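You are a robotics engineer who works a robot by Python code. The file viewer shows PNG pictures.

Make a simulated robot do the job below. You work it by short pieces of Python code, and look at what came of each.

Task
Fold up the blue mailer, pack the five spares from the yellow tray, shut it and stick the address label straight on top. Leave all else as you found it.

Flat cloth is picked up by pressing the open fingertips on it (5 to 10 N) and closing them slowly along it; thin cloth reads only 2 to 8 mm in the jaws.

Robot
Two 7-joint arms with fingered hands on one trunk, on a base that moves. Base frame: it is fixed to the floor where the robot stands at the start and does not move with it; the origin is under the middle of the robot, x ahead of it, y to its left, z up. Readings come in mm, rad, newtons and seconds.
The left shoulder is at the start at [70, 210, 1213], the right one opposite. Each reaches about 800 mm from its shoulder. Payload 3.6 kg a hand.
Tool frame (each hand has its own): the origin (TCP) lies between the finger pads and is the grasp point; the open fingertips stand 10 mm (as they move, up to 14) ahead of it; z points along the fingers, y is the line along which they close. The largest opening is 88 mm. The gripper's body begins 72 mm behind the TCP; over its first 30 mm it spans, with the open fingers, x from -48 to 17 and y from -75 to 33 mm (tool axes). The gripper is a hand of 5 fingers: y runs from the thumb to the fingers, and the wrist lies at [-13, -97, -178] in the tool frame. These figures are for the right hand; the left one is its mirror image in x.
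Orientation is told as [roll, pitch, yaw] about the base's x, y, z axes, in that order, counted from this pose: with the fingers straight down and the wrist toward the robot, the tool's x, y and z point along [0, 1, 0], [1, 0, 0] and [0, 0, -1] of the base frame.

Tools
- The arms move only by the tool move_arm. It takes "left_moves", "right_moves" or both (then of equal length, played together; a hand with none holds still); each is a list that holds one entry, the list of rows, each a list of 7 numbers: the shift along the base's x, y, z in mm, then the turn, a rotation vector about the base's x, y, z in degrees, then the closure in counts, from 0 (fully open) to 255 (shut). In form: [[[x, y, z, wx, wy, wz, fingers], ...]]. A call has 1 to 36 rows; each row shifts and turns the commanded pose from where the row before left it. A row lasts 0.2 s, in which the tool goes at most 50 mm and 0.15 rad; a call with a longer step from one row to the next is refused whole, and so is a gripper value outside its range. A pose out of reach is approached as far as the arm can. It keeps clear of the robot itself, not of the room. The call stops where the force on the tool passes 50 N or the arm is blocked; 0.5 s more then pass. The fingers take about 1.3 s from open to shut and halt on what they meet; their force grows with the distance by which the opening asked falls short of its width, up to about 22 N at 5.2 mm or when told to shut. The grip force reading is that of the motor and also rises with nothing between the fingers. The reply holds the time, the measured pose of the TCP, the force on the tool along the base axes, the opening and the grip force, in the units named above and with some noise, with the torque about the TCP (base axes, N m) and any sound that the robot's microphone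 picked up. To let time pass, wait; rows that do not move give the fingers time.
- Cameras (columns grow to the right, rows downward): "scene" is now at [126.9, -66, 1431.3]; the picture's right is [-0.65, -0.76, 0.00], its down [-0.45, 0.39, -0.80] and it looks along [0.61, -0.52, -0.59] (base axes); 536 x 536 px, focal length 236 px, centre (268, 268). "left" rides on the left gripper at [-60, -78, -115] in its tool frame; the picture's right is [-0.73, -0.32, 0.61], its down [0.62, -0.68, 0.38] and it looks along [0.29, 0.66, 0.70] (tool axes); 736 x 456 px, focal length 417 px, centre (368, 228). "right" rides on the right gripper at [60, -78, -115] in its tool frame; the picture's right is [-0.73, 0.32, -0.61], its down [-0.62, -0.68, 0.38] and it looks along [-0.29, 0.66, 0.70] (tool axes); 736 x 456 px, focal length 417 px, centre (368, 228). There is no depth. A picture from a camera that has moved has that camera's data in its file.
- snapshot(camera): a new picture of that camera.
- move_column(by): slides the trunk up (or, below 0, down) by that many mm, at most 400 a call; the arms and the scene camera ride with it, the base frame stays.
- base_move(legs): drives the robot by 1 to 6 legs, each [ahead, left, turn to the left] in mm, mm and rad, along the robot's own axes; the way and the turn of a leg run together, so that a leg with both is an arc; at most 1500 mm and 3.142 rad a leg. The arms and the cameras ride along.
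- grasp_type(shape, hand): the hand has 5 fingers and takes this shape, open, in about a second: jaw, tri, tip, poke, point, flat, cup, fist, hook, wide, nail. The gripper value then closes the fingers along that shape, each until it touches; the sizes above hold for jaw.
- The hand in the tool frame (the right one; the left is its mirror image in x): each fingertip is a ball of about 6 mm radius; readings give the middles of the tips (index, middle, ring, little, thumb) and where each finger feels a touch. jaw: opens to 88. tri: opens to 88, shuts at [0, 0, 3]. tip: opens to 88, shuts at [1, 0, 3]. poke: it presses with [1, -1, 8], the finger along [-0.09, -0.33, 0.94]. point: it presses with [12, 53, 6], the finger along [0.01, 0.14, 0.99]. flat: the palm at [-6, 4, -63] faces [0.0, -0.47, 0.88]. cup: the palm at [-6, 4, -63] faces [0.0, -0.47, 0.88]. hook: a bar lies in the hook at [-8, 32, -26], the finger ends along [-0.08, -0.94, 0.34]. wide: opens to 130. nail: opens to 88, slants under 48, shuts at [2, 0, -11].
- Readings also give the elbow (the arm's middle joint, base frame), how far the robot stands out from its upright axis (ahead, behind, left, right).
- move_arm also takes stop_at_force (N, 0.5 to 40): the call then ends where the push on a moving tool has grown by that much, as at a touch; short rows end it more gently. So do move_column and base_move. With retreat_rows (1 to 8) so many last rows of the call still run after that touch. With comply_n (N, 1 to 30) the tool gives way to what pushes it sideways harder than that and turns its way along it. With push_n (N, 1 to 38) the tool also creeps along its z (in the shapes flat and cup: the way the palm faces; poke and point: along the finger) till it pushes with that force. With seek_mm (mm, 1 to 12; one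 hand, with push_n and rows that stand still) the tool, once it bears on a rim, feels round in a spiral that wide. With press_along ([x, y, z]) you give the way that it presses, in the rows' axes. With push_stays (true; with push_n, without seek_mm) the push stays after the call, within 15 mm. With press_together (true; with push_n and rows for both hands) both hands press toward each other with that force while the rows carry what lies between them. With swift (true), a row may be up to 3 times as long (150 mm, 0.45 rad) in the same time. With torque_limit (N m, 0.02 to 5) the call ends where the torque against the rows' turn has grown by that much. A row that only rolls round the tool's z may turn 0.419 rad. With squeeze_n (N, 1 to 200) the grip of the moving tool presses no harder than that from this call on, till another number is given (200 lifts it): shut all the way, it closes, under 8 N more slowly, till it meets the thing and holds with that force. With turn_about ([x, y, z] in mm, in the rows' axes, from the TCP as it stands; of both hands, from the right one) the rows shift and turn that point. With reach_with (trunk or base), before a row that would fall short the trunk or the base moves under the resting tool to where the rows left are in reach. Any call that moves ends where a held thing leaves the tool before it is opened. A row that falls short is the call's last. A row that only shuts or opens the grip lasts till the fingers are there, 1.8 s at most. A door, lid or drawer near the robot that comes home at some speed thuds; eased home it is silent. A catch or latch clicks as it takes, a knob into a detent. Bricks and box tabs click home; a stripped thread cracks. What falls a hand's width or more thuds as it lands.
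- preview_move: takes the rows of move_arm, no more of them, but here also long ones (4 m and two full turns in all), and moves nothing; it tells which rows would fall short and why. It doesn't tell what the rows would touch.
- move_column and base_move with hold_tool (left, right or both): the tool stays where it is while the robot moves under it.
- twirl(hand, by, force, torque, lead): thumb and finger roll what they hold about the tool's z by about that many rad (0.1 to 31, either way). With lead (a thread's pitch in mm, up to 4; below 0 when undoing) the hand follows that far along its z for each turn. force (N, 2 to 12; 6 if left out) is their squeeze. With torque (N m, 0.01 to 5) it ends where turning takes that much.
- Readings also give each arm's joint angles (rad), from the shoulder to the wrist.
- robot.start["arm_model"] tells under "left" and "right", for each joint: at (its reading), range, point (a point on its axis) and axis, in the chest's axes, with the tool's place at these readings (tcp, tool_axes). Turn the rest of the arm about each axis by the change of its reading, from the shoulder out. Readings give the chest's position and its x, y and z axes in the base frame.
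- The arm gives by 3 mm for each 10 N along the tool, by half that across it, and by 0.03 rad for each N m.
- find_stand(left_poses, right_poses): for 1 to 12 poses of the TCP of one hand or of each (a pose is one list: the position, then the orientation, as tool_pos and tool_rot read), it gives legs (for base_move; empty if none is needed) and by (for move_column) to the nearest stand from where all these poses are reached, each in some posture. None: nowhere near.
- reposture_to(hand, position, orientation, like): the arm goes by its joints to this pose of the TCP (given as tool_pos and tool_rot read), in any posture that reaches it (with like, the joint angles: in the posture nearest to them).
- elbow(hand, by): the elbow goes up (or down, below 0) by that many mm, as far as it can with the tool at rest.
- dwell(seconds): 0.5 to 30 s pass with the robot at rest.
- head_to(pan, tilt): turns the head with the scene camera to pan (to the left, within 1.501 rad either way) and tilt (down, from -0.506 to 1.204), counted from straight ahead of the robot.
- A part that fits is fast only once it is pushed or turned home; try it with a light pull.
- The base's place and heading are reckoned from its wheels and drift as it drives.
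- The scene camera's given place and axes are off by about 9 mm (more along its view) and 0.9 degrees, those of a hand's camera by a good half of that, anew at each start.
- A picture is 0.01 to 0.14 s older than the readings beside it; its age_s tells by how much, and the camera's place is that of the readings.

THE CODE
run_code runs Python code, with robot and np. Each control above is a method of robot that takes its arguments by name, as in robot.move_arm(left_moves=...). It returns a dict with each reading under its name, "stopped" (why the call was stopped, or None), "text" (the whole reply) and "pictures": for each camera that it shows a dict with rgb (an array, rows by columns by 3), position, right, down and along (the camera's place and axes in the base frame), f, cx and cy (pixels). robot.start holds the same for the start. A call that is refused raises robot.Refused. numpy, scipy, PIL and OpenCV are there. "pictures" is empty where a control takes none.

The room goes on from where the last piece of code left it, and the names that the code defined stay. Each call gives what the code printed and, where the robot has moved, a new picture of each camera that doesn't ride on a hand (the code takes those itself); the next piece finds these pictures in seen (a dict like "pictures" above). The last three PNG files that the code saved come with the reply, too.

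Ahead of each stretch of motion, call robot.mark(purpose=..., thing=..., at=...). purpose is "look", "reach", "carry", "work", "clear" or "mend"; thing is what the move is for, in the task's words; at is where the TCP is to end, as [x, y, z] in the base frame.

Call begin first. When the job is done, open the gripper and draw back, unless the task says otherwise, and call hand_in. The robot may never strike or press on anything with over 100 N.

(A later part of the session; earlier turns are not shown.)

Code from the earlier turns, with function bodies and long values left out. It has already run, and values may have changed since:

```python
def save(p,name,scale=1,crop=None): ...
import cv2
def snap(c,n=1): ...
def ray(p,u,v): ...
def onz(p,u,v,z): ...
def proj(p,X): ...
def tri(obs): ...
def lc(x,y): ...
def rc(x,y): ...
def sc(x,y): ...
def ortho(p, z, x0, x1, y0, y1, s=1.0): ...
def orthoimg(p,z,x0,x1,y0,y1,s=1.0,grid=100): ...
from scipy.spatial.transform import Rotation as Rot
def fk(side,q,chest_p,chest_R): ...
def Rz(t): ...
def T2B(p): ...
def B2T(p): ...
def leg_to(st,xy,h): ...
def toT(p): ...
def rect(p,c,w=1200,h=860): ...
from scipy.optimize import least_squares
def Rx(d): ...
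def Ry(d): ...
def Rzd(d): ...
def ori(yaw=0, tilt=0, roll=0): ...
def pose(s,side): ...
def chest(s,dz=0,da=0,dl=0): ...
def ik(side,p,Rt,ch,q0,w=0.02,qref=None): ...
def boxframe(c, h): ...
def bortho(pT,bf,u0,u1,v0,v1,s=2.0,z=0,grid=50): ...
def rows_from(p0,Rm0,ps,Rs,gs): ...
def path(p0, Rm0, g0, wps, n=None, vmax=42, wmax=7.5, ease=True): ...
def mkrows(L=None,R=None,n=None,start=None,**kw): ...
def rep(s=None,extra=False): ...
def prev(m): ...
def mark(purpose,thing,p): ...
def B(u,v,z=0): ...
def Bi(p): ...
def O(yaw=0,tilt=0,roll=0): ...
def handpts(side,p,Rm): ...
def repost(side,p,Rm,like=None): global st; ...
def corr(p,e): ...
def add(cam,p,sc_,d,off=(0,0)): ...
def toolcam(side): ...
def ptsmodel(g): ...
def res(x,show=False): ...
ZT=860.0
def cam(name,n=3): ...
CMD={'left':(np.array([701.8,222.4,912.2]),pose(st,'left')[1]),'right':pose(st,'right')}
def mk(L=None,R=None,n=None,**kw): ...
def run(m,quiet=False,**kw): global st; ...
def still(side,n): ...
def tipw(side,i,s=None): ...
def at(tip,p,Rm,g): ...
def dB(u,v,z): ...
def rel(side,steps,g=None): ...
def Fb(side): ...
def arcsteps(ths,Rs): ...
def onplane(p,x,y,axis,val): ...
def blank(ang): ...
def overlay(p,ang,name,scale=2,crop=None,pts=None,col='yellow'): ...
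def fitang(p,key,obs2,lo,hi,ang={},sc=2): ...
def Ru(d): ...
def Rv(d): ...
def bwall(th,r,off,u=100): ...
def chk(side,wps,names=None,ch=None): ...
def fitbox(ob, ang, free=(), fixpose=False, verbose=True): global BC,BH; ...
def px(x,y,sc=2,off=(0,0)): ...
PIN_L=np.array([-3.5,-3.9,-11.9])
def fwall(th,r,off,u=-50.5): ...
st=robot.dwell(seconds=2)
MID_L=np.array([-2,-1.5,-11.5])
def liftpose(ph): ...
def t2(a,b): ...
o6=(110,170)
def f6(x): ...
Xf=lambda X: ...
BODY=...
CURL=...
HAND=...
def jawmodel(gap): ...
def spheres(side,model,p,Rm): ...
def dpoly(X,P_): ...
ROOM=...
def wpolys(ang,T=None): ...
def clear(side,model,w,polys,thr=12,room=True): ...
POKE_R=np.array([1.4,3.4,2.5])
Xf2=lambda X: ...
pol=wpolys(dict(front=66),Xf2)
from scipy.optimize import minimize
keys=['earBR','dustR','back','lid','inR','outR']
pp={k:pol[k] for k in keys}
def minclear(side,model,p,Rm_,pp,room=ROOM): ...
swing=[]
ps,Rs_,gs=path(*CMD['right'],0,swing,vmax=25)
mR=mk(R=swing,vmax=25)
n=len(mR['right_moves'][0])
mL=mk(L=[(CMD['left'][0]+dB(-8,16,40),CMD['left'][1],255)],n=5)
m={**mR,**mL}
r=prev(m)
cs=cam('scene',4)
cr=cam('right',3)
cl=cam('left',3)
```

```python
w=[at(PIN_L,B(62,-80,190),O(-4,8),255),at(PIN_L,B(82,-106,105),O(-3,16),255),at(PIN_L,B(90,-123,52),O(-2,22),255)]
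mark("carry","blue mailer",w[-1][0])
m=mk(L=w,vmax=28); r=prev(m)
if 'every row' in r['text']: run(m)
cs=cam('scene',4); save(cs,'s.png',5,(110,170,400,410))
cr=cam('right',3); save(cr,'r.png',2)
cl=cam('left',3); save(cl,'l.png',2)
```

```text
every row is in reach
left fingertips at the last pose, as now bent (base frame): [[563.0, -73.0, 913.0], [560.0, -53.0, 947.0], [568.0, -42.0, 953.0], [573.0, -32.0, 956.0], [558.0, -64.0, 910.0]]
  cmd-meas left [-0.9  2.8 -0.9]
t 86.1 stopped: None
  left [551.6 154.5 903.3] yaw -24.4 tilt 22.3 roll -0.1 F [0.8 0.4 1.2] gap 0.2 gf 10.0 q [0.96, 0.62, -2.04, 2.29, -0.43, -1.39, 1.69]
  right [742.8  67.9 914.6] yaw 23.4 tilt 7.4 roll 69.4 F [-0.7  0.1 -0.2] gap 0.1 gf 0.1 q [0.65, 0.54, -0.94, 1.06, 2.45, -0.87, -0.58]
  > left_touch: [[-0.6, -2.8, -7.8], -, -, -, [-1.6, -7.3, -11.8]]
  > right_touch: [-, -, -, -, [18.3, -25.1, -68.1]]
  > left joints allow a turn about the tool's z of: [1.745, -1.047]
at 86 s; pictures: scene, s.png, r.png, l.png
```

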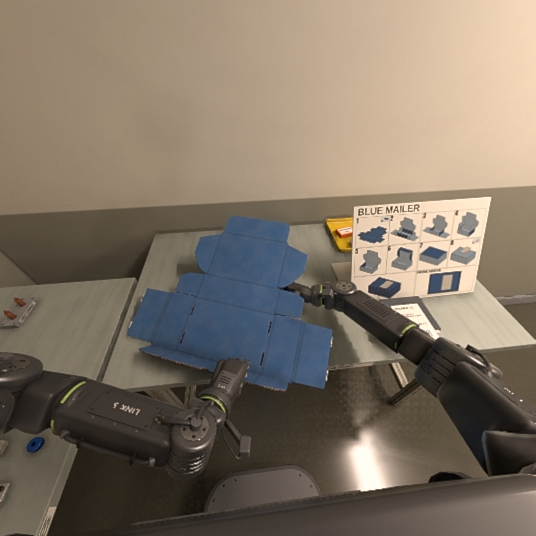

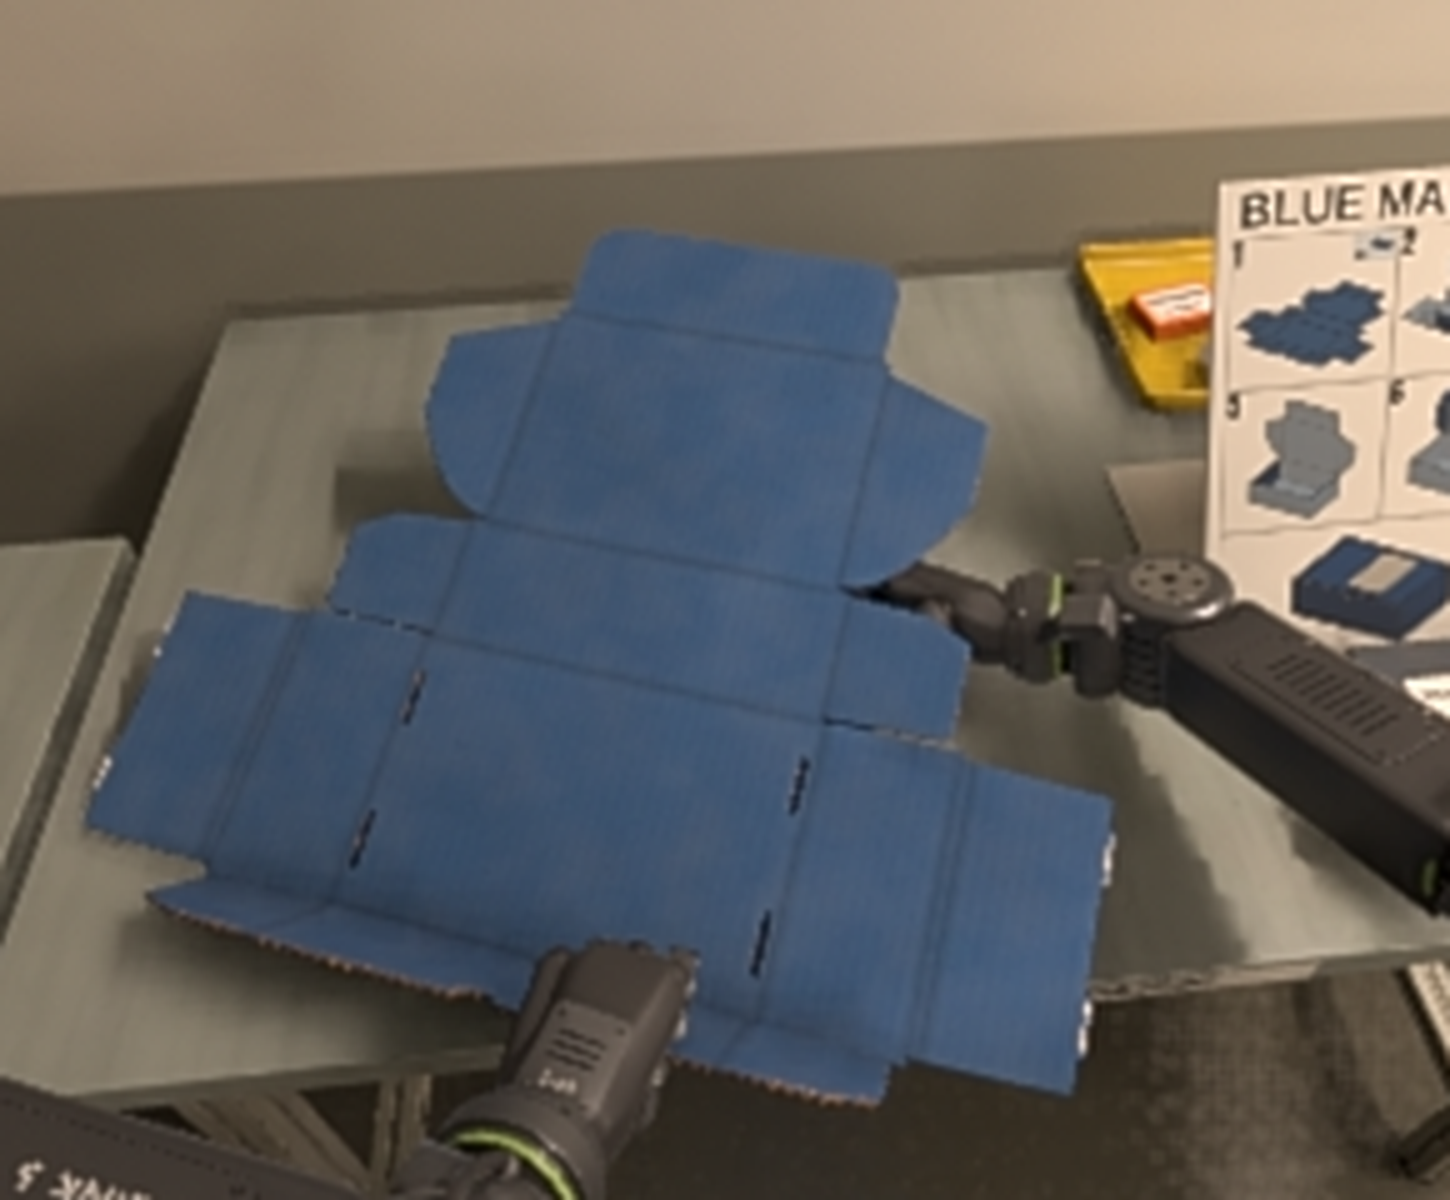

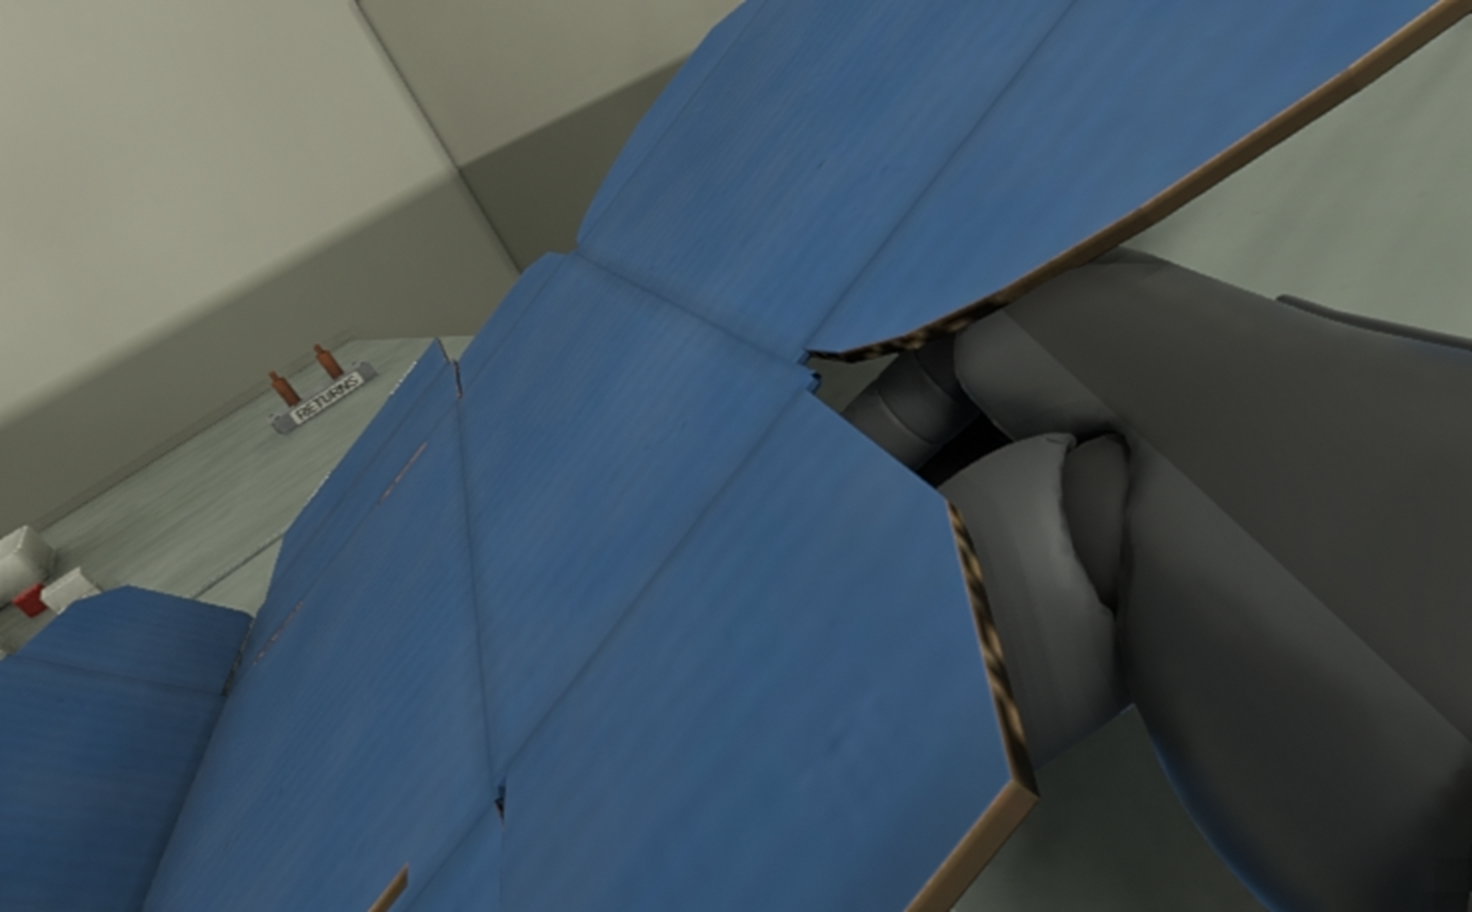

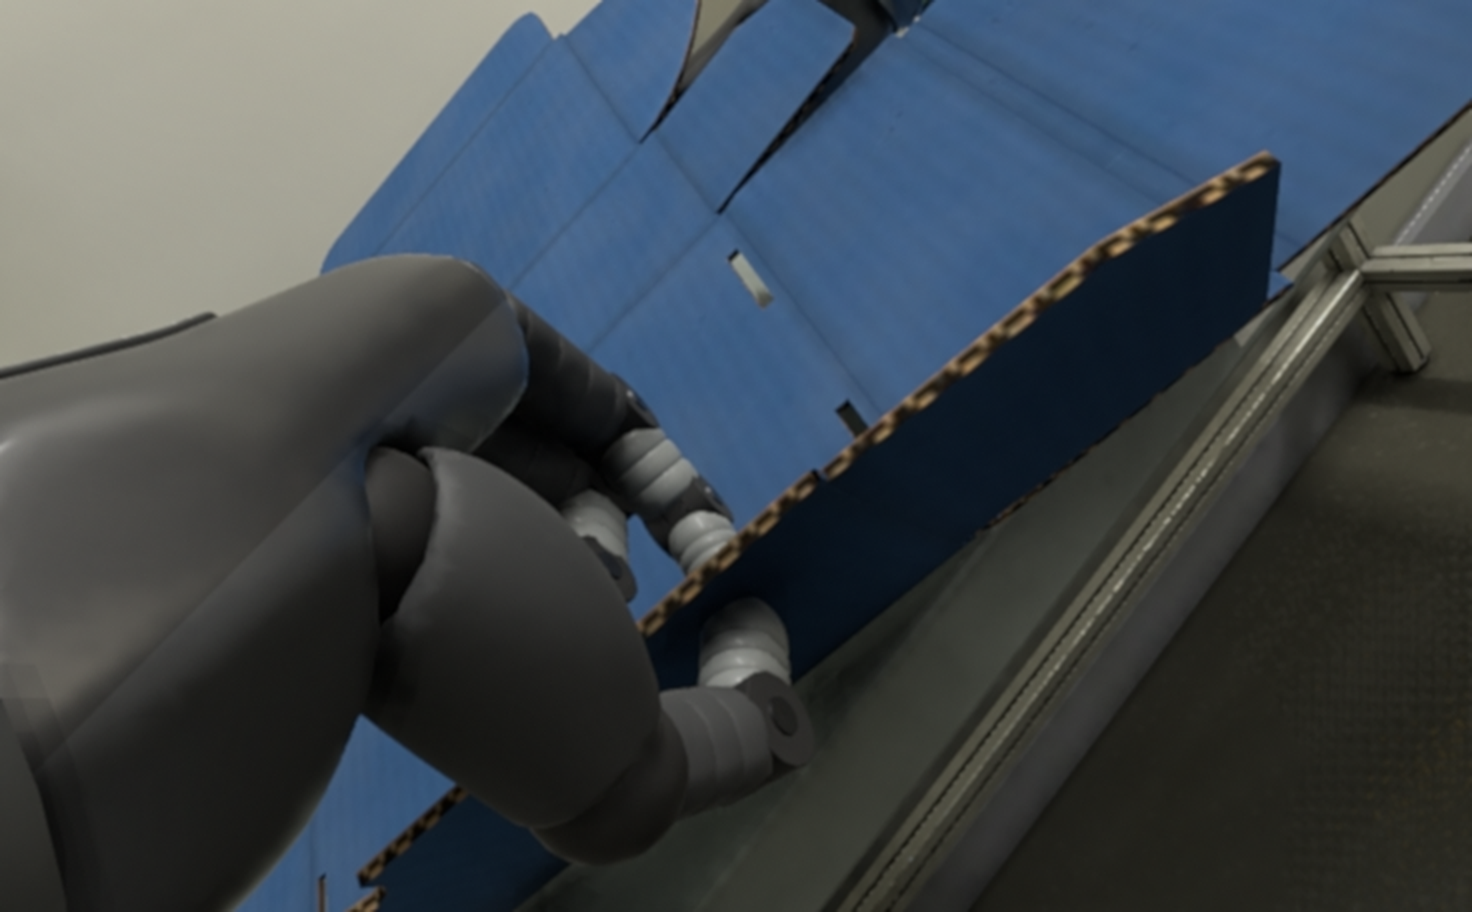

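```python
ob=[(cs,(274.6,70.2,1),px(1114,800,5,o6)),(cs,(274.6,-70.2,1),px(1072,1095,5,o6)),(cs,(114.1,40.7,1),px(799,786,5,o6)),(cs,(114.1,-40.7,1),px(761,943,5,o6)),(cs,(-114.1,40.7,1),px(413,698,5,o6)),(cs,(-114.1,-40.7,1),px(362,839,5,o6)),(cs,(-274.6,70.2,1),px(188,591,5,o6)),(cs,(-274.6,-70.2,1),px(86,826,5,o6)),
    (cr,(118.2,77,1),px(502,792)),(cr,(-118.2,77,1),px(460,398)),(cl,(114.1,40.7,1),px(751,279)),(cl,(118.2,77,1),px(720,212)),(cl,(195,-77,1),px(1294,283)),(cl,(119,-77,1),px(978,533))]
def f6(x):
    Rm=Rot.from_rotvec(x[3:]).as_matrix()
    return np.concatenate([(proj(p,B(*(x[:3]+Rm@np.array(X))))-np.array(uv))*(2 if p['f']<300 else 1) for p,X,uv in ob])
s=least_squares(f6,np.array([0,-20,30,0.4,0,0]),loss='soft_l1'); print(s.x[:3],Rot.from_rotvec(s.x[3:]).as_euler('xyz',degrees=True),s.fun)
Rm6=Rot.from_rotvec(s.x[3:]).as_matrix(); t6=s.x[:3].copy(); Xf=lambda X:t6+Rm6@np.array(X,float)
fl,fr=B(*Xf((-117,-76,0))),B(*Xf((117,-76,0))); print(fl,fr)
e=(fr-fl)[:2]; e/=np.linalg.norm(e); vdir=np.array([-e[1],e[0]]); newBH=np.degrees(np.arctan2(vdir[1],vdir[0])); newBC=np.r_[(fl+fr)[:2]/2+76*vdir,ZT]
print(newBC,newBH); BC,BH=newBC,float(newBH)
p,Rm_=pose(st,'right')
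print('tip',Bi(tipw('right',0)),'touch',Bi(p+Rm_@np.array([18.3,-25.1,-68.1])))
for n,c,r in spheres('right','poke',p,Rm_): print(n,Bi(c),r)
print('notch',Bi(tri([(cr,*px(806,358)),(cl,*px(643,141))])[0]))
```

```text
[  1.9 -21.3  32.9] [22.3 -0.3  1.4] [ 0.5  0.3  1.1 -0.5  1.7  0.6  2.2  1.1  0.8 -0.4  0.6  1.   0.4  0.8  0.   0.7  0.7  6.1 -2.4  0.4 -1.5 -3.  -1.5 -0.9 -4.9  0.6 -4.4  1.2]
[645.6 334.5 863.5] [562.  115.9 864.6]
[674.8 198.  860. ] -20.943996405282213
tip [ 94.  108.7  56.4] touch [159.4 128.6  92. ]
tip [ 92.9 110.5  55.5] 6
dip [ 98.9 124.3  63.2] 7
pip [105.7 145.8  74.3] 8
thIP [117.5 108.1  66.1] 8
thMCP [149.1 111.9  67.7] 12
thB [170.6 135.5  76.8] 17
pip2 [ 99.  149.   59.1] 8
pip3 [104.8 154.1  46.9] 8
pip4 [115.5 160.9  36.2] 8
dip2 [110.5 130.   55.5] 7
dip3 [119.7 136.6  45.5] 7
dip4 [127.1 142.5  37.1] 7
t2 [127.3 134.3  60. ] 6
mcp1 [133.3 169.7  91. ] 12
mcp2 [136.6 175.7  76.5] 12
mcp3 [142.1 180.8  62.1] 12
mcp4 [148.2 183.2  51.1] 12
palm [173.  166.4  74.3] 26
palm2 [193.8 158.5  75.2] 30
flange [223.8 152.   78.2] 37
wrist [291.5 156.4  91.9] 52
cam [222.  106.4 140.2] 19
mount [242.1 126.8 120.9] 12
notch [109.9 136.2  92.3]
at 86 s; pictures: none, as the robot has not moved
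```

```python
MIDO=np.array([-0.8,0,-3.7])  # between the nail edges, left hand at gap 44
for v,yaw,roll,tilt in [(-28,-90,15,0),(-20,-90,25,0),(-15,-90,30,0),(-20,-70,20,0),(-20,-45,15,0),(-5,0,0,0)]:
    w=at(MIDO,B(5,v,2),Ru(roll)@O(yaw,tilt),125)
    best=None
    for lid in range(0,-70,-3):
        pol=wpolys(dict(front=70,back=135,lid=lid)); c=clear('left','nail44',w,{k:pol[k] for k in ['lid','tuck','dustL']},0,room=False)
        if not c: best=lid;break
    pol=wpolys(dict(front=70,back=135))
    print(v,yaw,roll,'lid bend',best,clear('left','nail44',w,{k:pol[k] for k in ['back','front','earFL','earBL']},10,room=False))
    chk('left',[w])
```

```text
-28 -90 15 lid bend -33 [(7, 'cam', 'front')]
l 0 tcp [648.4 202.8 858.6] [1.45, 0.58, -2.22, 1.65, -0.9, 0.35, 1.54] err 0.0 m 0.35 j3 elb [ 540.4  497.5 1224.5] wr [ 651.4  305.4 1033.6]
-20 -90 25 lid bend -24 [(1, 'cam', 'front')]
l 0 tcp [656.4 199.7 859. ] [1.46, 0.61, -2.28, 1.71, -0.84, 0.15, 1.37] err 0.0 m 0.29 j3 elb [ 537.   503.9 1226.2] wr [ 631.5  313.  1025.4]
-15 -90 30 lid bend -18 [(1, 'cam', 'front')]
l 0 tcp [661.3 197.8 859.2] [1.43, 0.63, -2.26, 1.73, -0.82, 0.07, 1.27] err 0.0 m 0.30 j3 elb [ 532.5  509.3 1219.9] wr [ 623.1  316.2 1019.4]
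-20 -70 20 lid bend -18 [(7, 'pip4', 'back')]
l 0 tcp [656.2 200.1 858.8] [1.45, 0.63, -2.3, 1.76, -0.33, -0.04, 1.16] err 0.0 m 0.27 j3 elb [ 532.7  510.1 1223.6] wr [ 614.8  318.  1018.5]
-20 -45 15 lid bend -24 [(6, 'pip4', 'back'), (7, 'flange', 'front')]
l 0 tcp [655.9 200.5 858.6] [1.24, 0.74, -2.04, 1.85, 0.13, -0.32, 0.9] err 0.0 m 0.53 j3 elb [ 501.9  535.2 1181.1] wr [ 586.7  309.8 1014.9]
-5 0 0 lid bend -66 [(-6, 'pip', 'back'), (8, 'mcp1', 'back'), (9, 'mcp2', 'back'), (9, 'pip4', 'back')]
l 0 tcp [668.6 195.9 858.3] [0.99, 0.64, -1.67, 1.87, 0.35, -1.01, 1.24] err 0.0 m 0.41 j6 elb [ 495.5  506.3 1127.5] wr [ 582.6  242.2 1036.1]
at 86 s; pictures: none, as the robot has not moved
```

```python
print(Bi(tipw('left',0)),Bi(tipw('left',4)))
RH=O(-70,0,22)
w=[at(MID_L,B(88,-116,48),O(-3,20),140),at(MID_L,B(87,-126,56),O(-5,16),105),at(MID_L,B(72,-112,88),O(-20,8,5),115),at(MIDO,B(25,-55,70),O(-52,2,16),125),at(MIDO,B(5,-24,31),RH,125)]
m=mk(L=w,vmax=22); print(len(m['left_moves'][0]))
m['left_moves'][0].insert(0,[0,0,0,0,0,0,175])
r=prev(m)
mark("reach","floor of the blue mailer",w[-1][0])
if 'every row' in r['text']: run(m)
cs=cam('scene',4); save(cs,'s.png',5,(110,170,400,410))
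cr=cam('right',3); save(cr,'r.png',2)
cl=cam('left',3); save(cl,'l.png',2)
```

```text
[  88.8 -103.9   55.2] [  85.7 -114.7   49.1]
11
every row is in reach
left fingertips at the last pose, as now bent (base frame): [[672.0, -70.0, 898.0], [670.0, -66.0, 936.0], [680.0, -69.0, 947.0], [688.0, -71.0, 955.0], [679.0, -60.0, 898.0]]
  cmd-meas left [-0.4  0.  -1.6]
t 90.1 stopped: None
  left [653.1 201.9 889.5] yaw -90.7 tilt 0.1 roll 21.9 F [-0.5  0.7  0.7] gap 45.4 gf 0.0 q [1.57, 0.64, -2.32, 1.93, 0.38, -0.25, 0.48]
  right [742.9  67.8 914.7] yaw 23.4 tilt 7.4 roll 69.4 F [ 1.  -0.3 -0.1] gap 0.1 gf 0.1 q [0.65, 0.55, -0.95, 1.07, 2.45, -0.86, -0.57]
  > left_touch: [-, -, -, -, [7.5, -34.6, -35.4]]
  > right_touch: [-, -, -, -, [18.0, -25.5, -65.8]]
  > left joints allow a turn about the tool's z of: [0.175, -2.443]
at 90 s; pictures: scene, s.png, r.png, l.png
```

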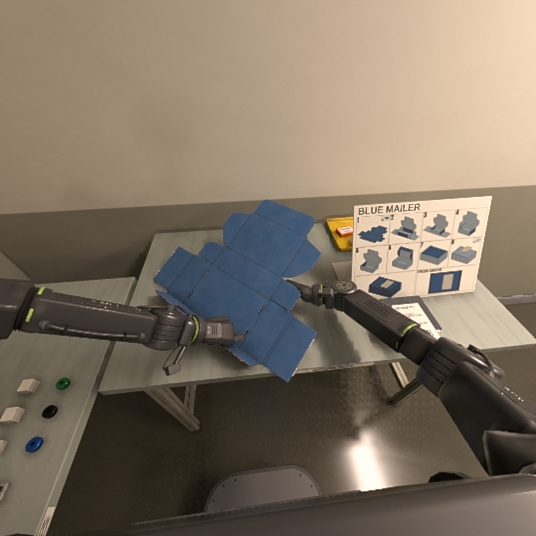

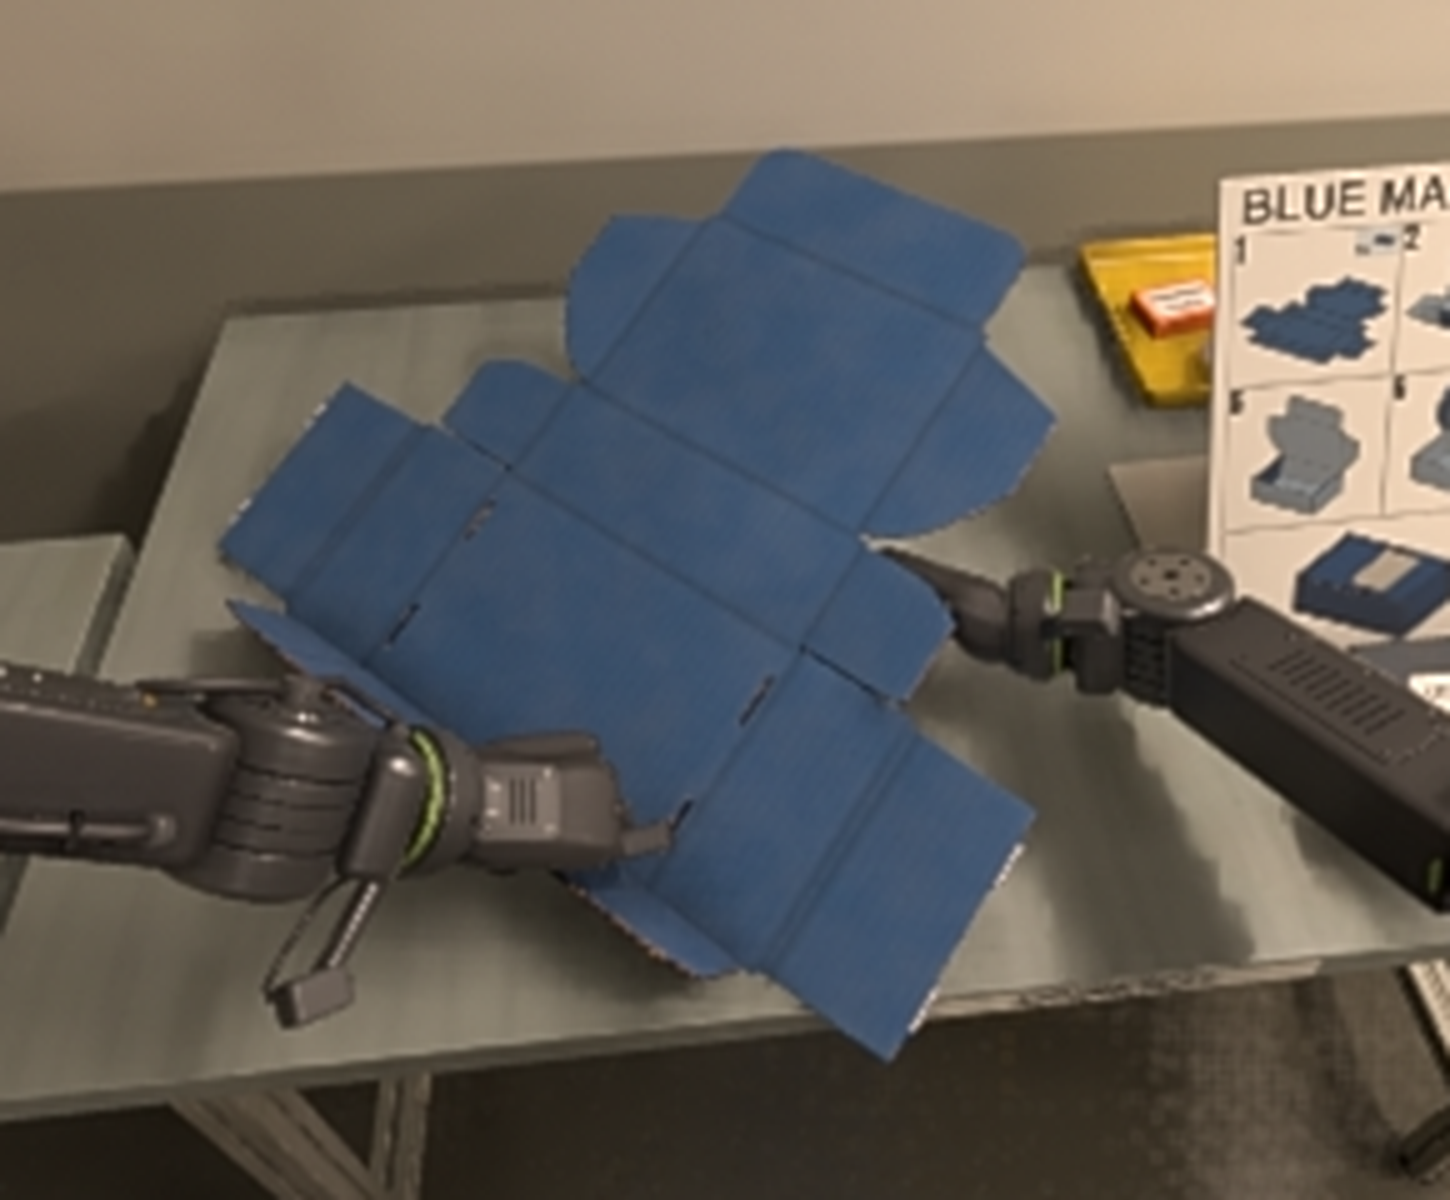

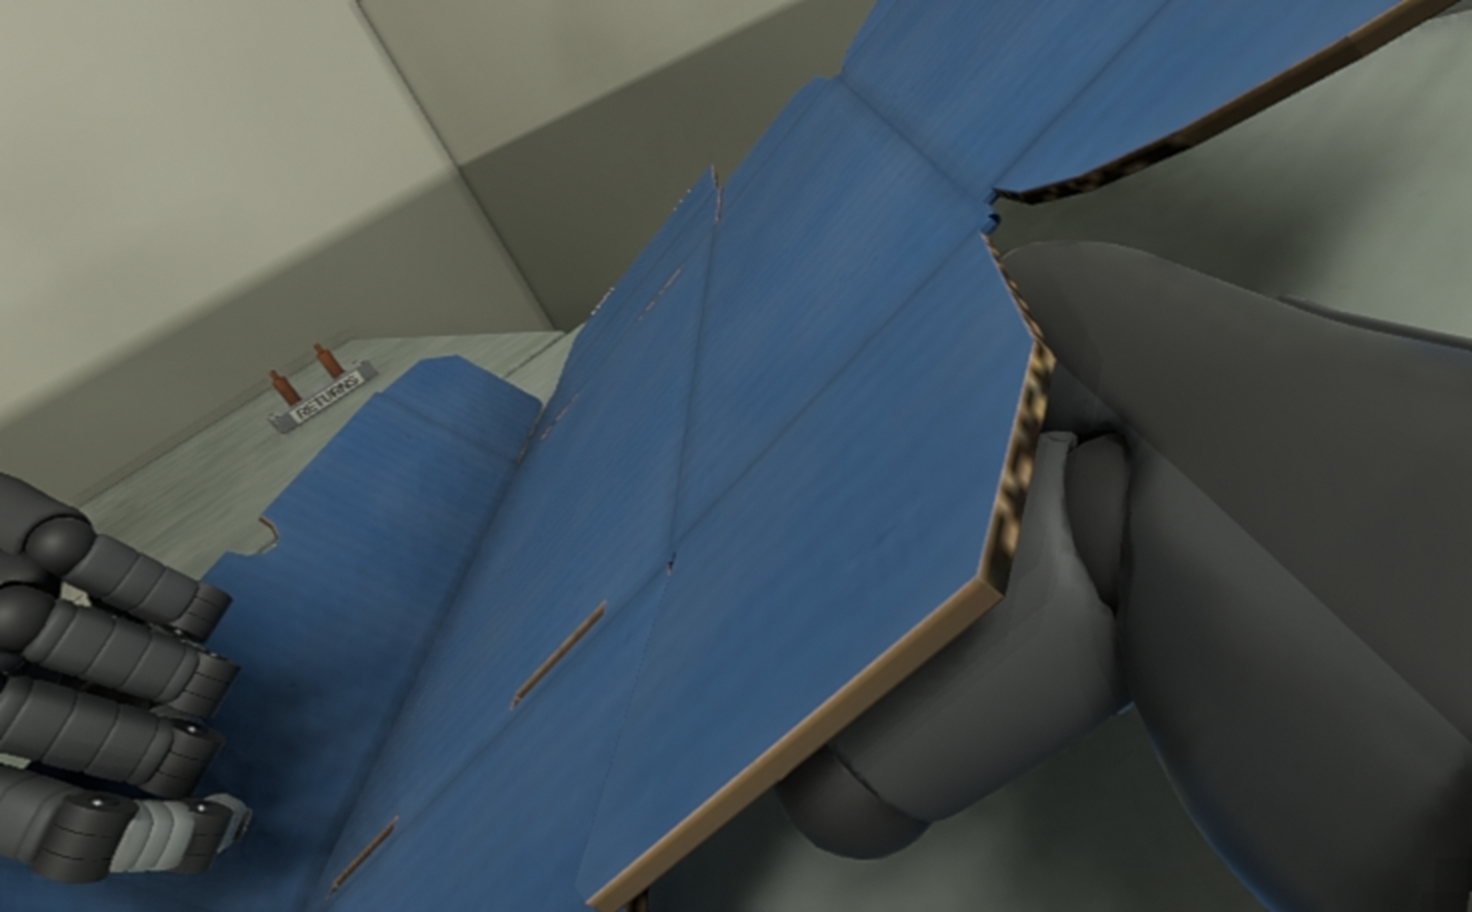

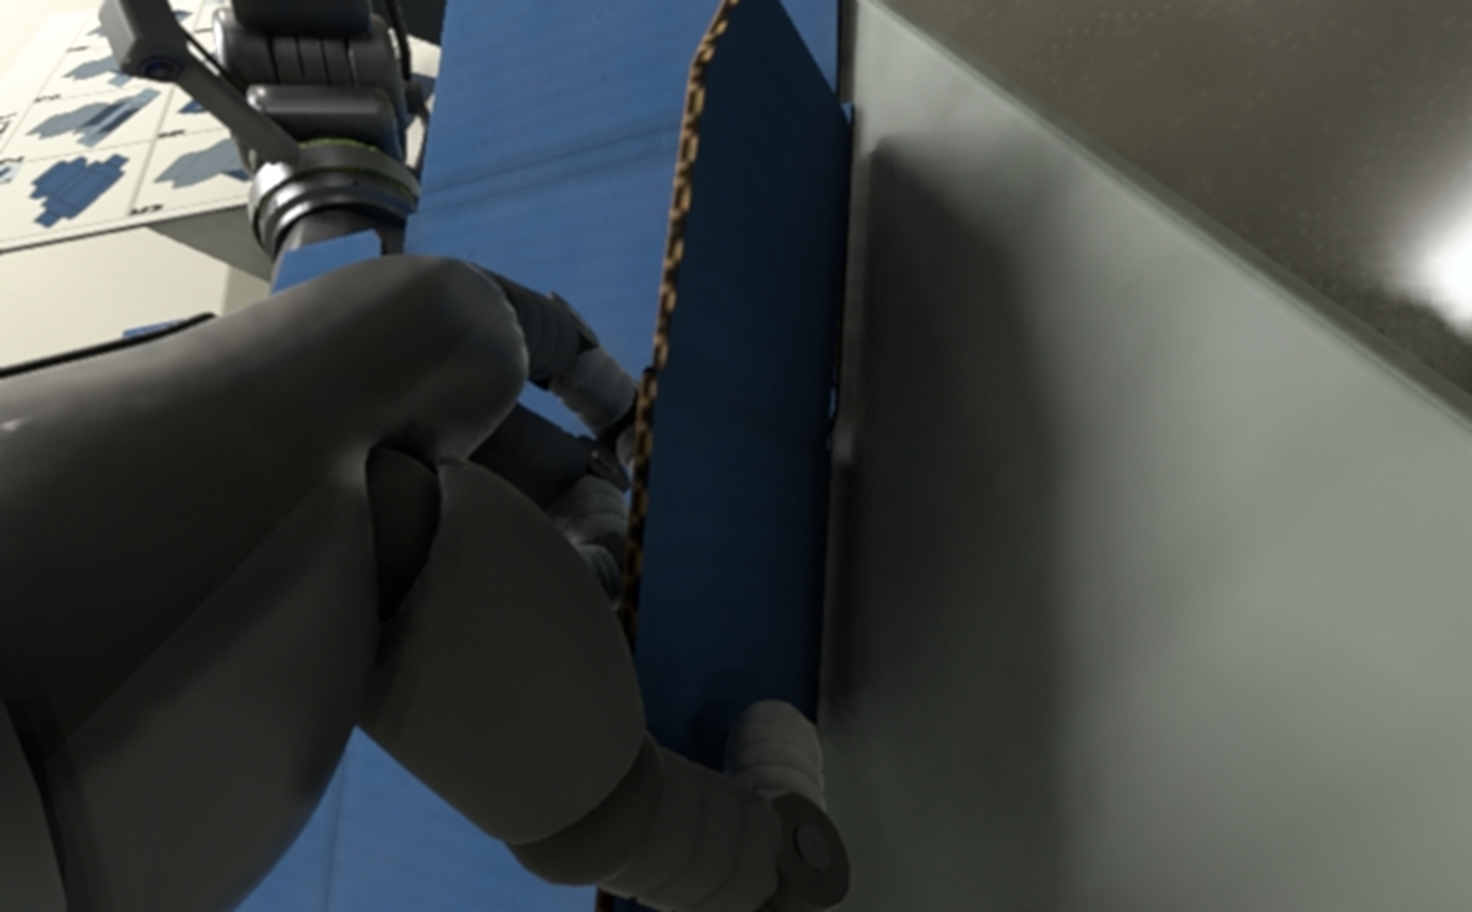

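```python
def fit6(ob,x0):
    def f6(x):
        Rm=Rot.from_rotvec(x[3:]).as_matrix()
        return np.concatenate([(proj(p,B(*(x[:3]+Rm@np.array(X))))-np.array(uv))*(2 if p['f']<300 else 1) for p,X,uv in ob])
    s=least_squares(f6,np.array(x0,float),loss='soft_l1'); print(s.x[:3],Rot.from_rotvec(s.x[3:]).as_euler('xyz',degrees=True),s.fun)
    Rm6=Rot.from_rotvec(s.x[3:]).as_matrix(); t6=s.x[:3].copy(); c,M=boxframe(BC,BH)
    return lambda X:c+M@(t6+Rm6@np.array(X,float))
def flatframe(Wf):
    fl,fr=Wf((-117,-76,0)),Wf((117,-76,0)); print('front crease',fl,fr)
    e=(fr-fl)[:2]; e/=np.linalg.norm(e); vdir=np.array([-e[1],e[0]])
    return np.r_[(fl+fr)[:2]/2+76*vdir,ZT],float(np.degrees(np.arctan2(vdir[1],vdir[0])))
Wf=fit6([(cs,(274.6,70.2,1),px(1035,817,5,o6)),(cs,(274.6,-70.2,1),px(890,1062,5,o6)),(cs,(114.1,40.7,1),px(757,700,5,o6)),(cs,(-114.1,40.7,1),px(479,521,5,o6)),(cs,(-114.1,-40.7,1),px(402,625,5,o6)),(cs,(-274.6,70.2,1),px(345,382,5,o6)),(cs,(-274.6,-70.2,1),px(220,553,5,o6)),
    (cr,(118.2,77,1),px(672,560)),(cr,(-118.2,77,1),px(720,220)),(cr,(114.1,40.7,1),px(559,655)),(cr,(114.1,-40.7,1),px(364,855)),(cl,(195,-77,1),px(851,105)),(cl,(119,-77,1),px(831,440))],[0,50,30,0.4,0,-0.4])
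BCp,BHp=BC.copy(),BH
BC,BH=flatframe(Wf); print(BC,BH)
print('notch',Bi(tri([(cr,*px(995,200)),(cs,*px(866,536,5,o6))])[0]))
print('front top',Bi(tri([(cr,*px(262,520)),(cs,*px(400,720,5,o6))])[0]), Bi(tri([(cl,*px(735,0)),(cs,*px(712,975,5,o6))])[0]))
print('left',Bi(tipw('left',0)),Bi(tipw('left',4)))
p,Rm_=pose(st,'right')
for n,c,r in spheres('right','poke',p,Rm_): 
    if n in('tip','pip','thIP','thMCP','thB','mcp1','flange','cam','wrist'): print(n,Bi(c),r)
```

```text
[-43.6  85.6  35.6] [ 24.8  -0.1 -22.6] [ 0.4 -2.6 -0.4 -0.8  0.  -0.6 -0.1 -1.6 -0.6 -1.   1.2 -0.3 -0.5 -3.4 -0.1 -2.3 -0.3  1.7  0.4  1.2  0.   0.7  0.2 -2.9  0.5  0.7]
front crease [800.8 340.5 863.5] [639.6 170.9 863.9]
[775.3 203.3 860. ] -43.55261215735473
notch [115.6 130.8 102.7]
front top [ -13.7 -111.7   70.5] [ 189.1 -100.3   46.9]
left [109.  -70.9  39.8] [  67.4 -111.2   39.3]
tip [116.4  68.6  55.6] 6
pip [114.6 106.1  74.4] 8
thIP [140.1  75.8  66.2] 8
thMCP [167.7  91.4  67.8] 12
thB [178.5 121.5  76.9] 17
mcp1 [130.9 138.7  91.1] 12
flange [221.3 157.2  78.3] 37
wrist [282.1 187.3  92. ] 52
cam [237.1 114.4 140.3] 19
at 90 s; pictures: none, as the robot has not moved
```

```python
p,Rm_=CMD['left']
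w=[(p+dB(0,-22,8),Rm_,40),(p+dB(-4,-42,22),Rm_,20),(p+dB(-20,-42,62),Rzd(-3)@Rm_,60)]
mark("mend","front wall of the blue mailer",w[-1][0])
m=mk(L=w,vmax=14); r=prev(m)
if 'every row' in r['text']: run(m)
cs=cam('scene',4); save(cs,'s.png',5,(110,170,400,410))
cr=cam('right',3); save(cr,'r.png',2)
print('left',Bi(tipw('left',0)),Bi(tipw('left',4)))
```

```text
every row is in reach
left fingertips at the last pose, as now bent (base frame): [[665.0, -50.0, 961.0], [676.0, -20.0, 990.0], [687.0, -22.0, 1001.0], [693.0, -24.0, 1010.0], [691.0, 2.0, 960.0]]
  cmd-meas left [-0.6  0.3 -0.4]
t 92.3 stopped: None
  left [636.6 245.1 950.3] yaw -93.8 tilt 0.4 roll 22.1 F [0.1 0.1 0. ] gap 70.2 gf 9.8 q [1.89, 0.75, -2.54, 2.12, 0.48, -0.13, 0.42]
  right [743.   68.2 914.6] yaw 23.2 tilt 7.3 roll 69.4 F [ 1.   0.7 -0.2] gap 0.1 gf 0.1 q [0.65, 0.55, -0.95, 1.08, 2.45, -0.86, -0.57]
  > left joints allow a turn about the tool's z of: [0.0, -1.571]
left [  89.  -108.    87.2] [  39.2 -149.8   88.3]
at 92 s; pictures: scene, s.png, r.png
```

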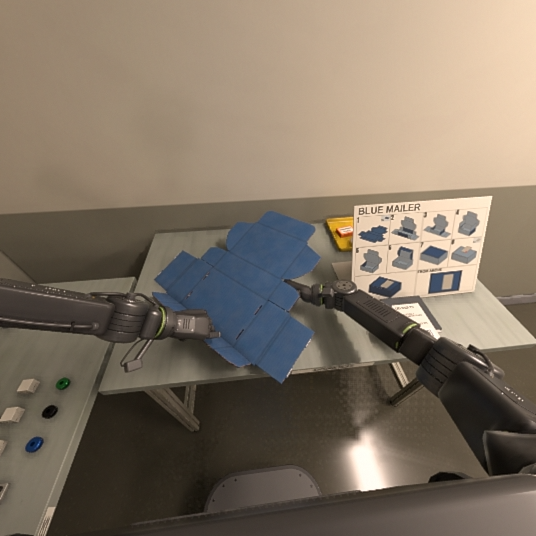

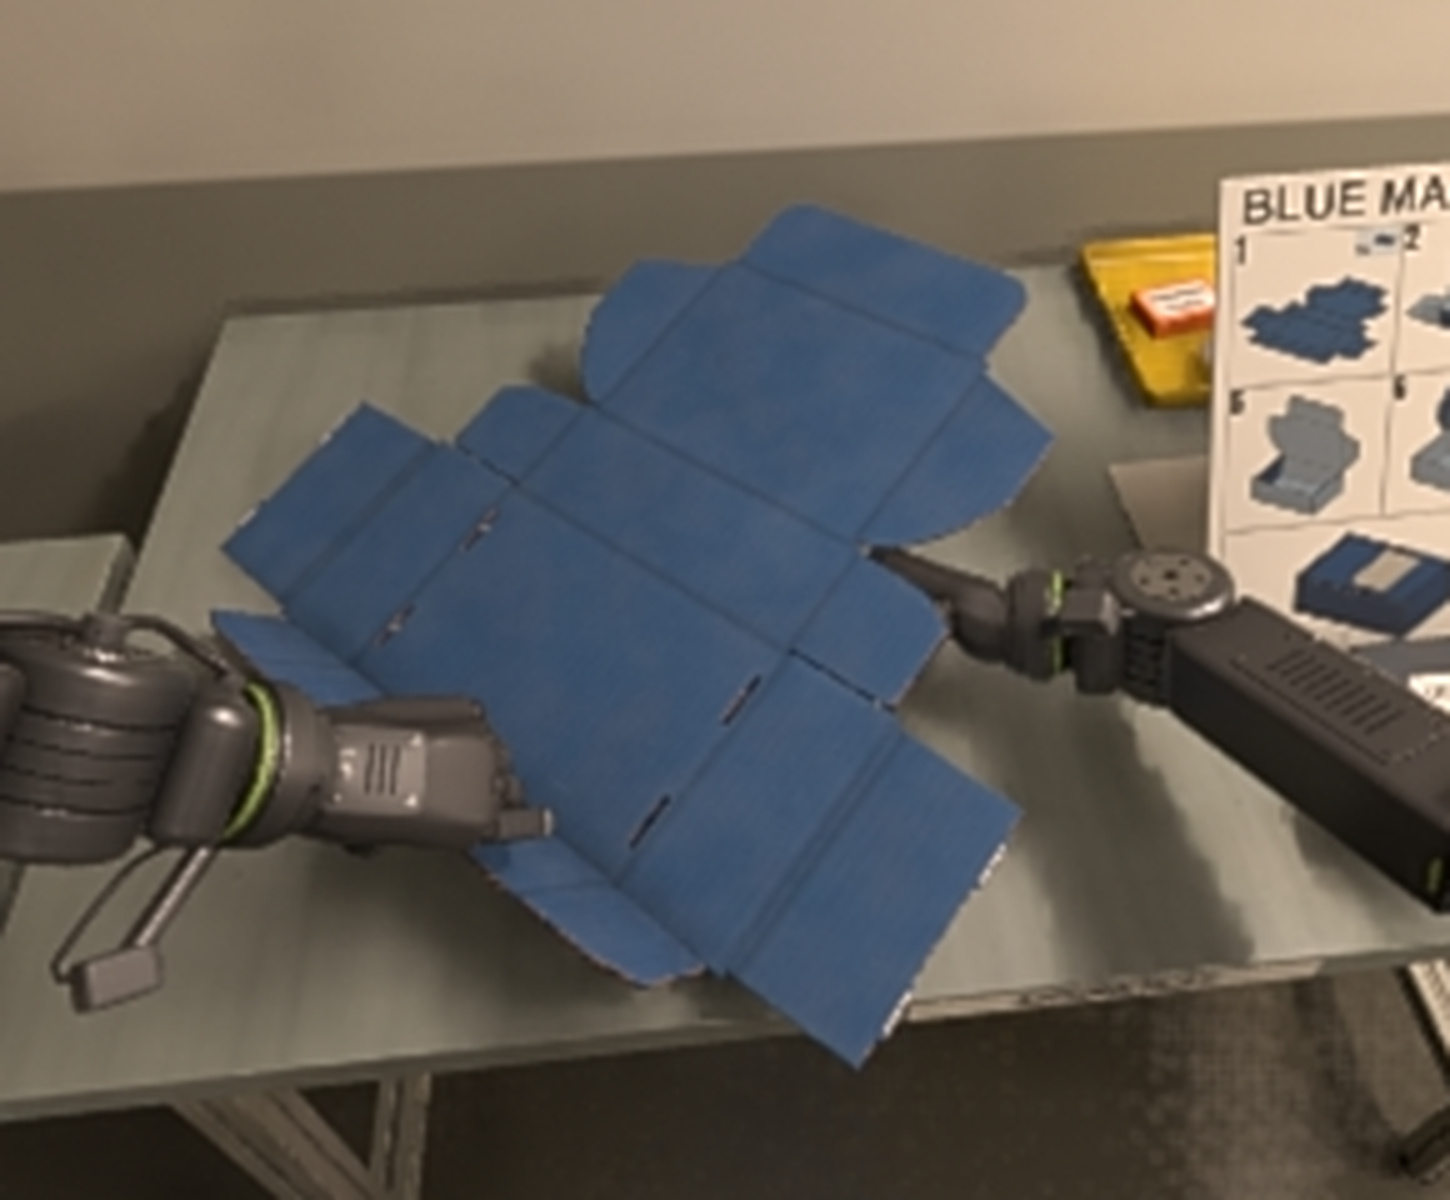

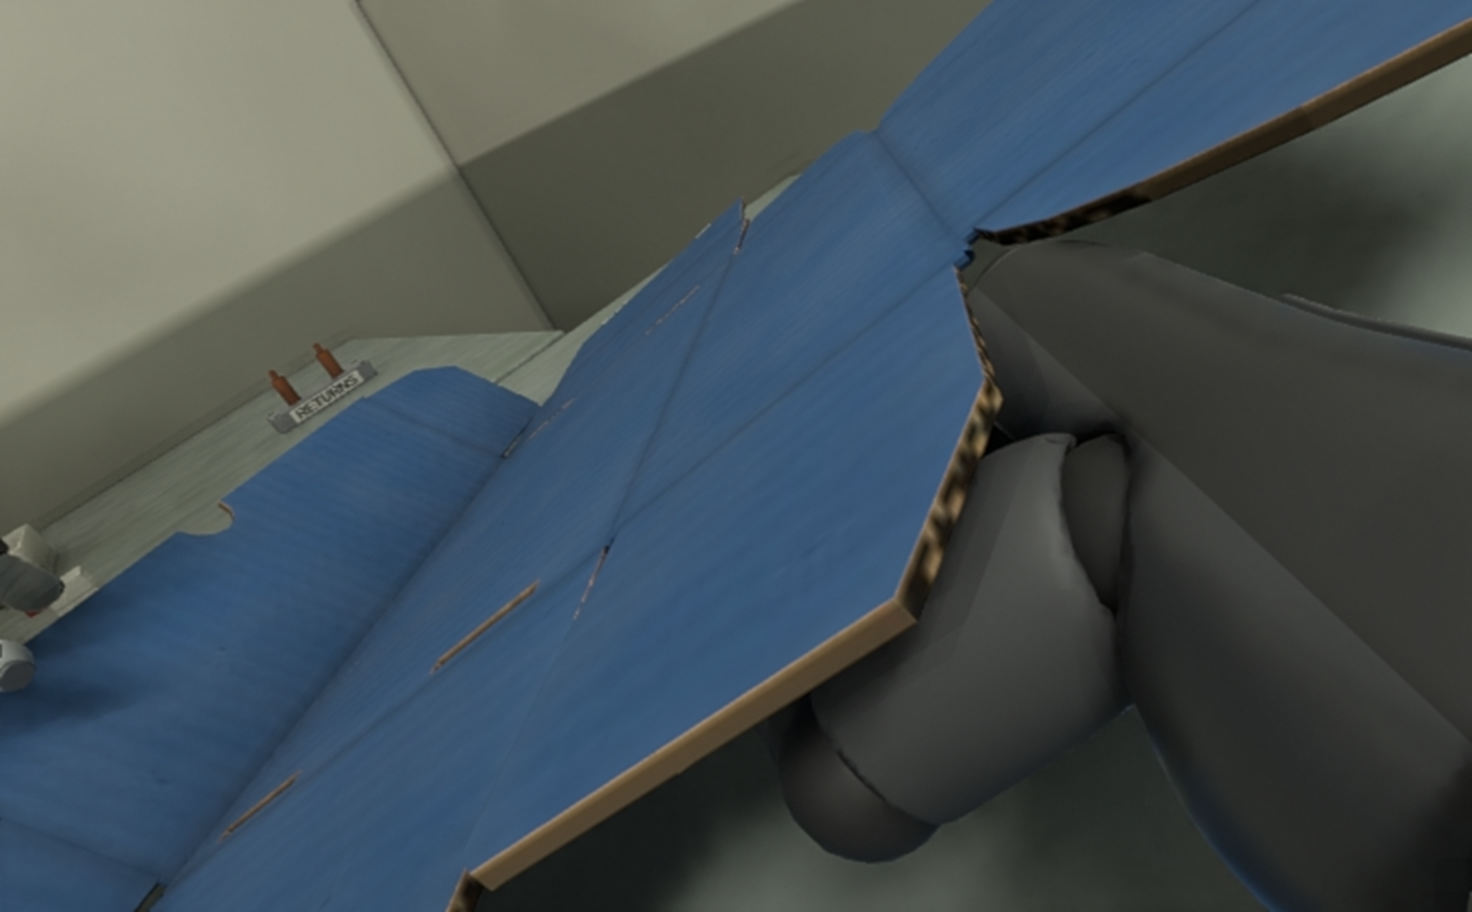

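```python
Wf=fit6([(cs,(274.6,70.2,1),px(1024,810,5,o6)),(cs,(274.6,-70.2,1),px(858,1070,5,o6)),(cs,(114.1,40.7,1),px(742,700,5,o6)),(cs,(114.1,-40.7,1),px(649,821,5,o6)),(cs,(-114.1,40.7,1),px(480,530,5,o6)),(cs,(-114.1,-40.7,1),px(397,626,5,o6)),(cs,(-274.6,70.2,1),px(364,402,5,o6)),(cs,(-274.6,-70.2,1),px(221,547,5,o6)),
    (cr,(118.2,77,1),px(607,548)),(cr,(-118.2,77,1),px(738,250)),(cr,(114.1,40.7,1),px(486,626)),(cr,(114.1,-40.7,1),px(260,806)),(cr,(118.2,-77,1),px(159,885)),(cr,(-118.2,-77,1),px(505,455))],[0,0,30,0.4,0,0])
BC,BH=flatframe(Wf); print(BC,BH)
print('notch',Bi(tri([(cr,*px(975,238)),(cs,*px(863,547,5,o6))])[0]))
print('front ear corners',Bi(tri([(cr,*px(453,367)),(cs,*px(212,611,5,o6))])[0]))
for X in [(0,-18,0),(30,-8,0),(-22,-28,0),(100,76,0),(-275,70,0),(-275,-70,0)]: print(X,Bi(Wf(X)))
print('left',Bi(tipw('left',0)),Bi(tipw('left',4)))
p,Rm_=pose(st,'right')
for n,c,r in spheres('right','poke',p,Rm_): 
    if n in('tip','pip','thIP','thMCP','thB','mcp1','flange','cam','wrist'): print(n,Bi(c),r)
```

```text
[ -1.7 -14.8  42.1] [16.6 -4.9 -2.6] [-0.3  1.  -0.1 -0.8  0.3 -0.3  0.   0.2  0.2 -1.5 -2.  -1.1  1.6  0.5  0.6  0.9  1.  -1.7 -0.8  0.5 -0.8  3.1 -1.3  0.5  2.9 -0.5 -0.5 -0.1]
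front crease [798.  346.7 870.4] [629.8 185.2 890.5]
[766.5 211.1 860. ] -46.15523645868936
notch [110.2 143.   98.9]
front ear corners [-187.2 -114.2   44.5]
(0, -18, 0) [ -1.4 -20.4  37. ]
(30, -8, 0) [ 28.2 -10.8  42.4]
(-22, -28, 0) [-23.1 -30.   32.2]
(100, 76, 0) [95.9 69.6 72.4]
(-275, 70, 0) [-277.6   63.9   38.3]
(-275, -70, 0) [-274.1  -70.3   -1.6]
left [ 92.9 -92.1  87.2] [  45.1 -136.2   88.3]
tip [111.9  85.3  55.5] 6
pip [108.5 122.8  74.2] 8
thIP [135.2  93.6  66.2] 8
thMCP [162.2 110.4  67.8] 12
thB [171.7 140.9  76.9] 17
mcp1 [123.3 156.1  90.9] 12
flange [212.9 178.3  78.4] 37
wrist [272.3 211.   92.2] 52
cam [230.3 136.4 140.5] 19
at 92 s; pictures: none, as the robot has not moved
```

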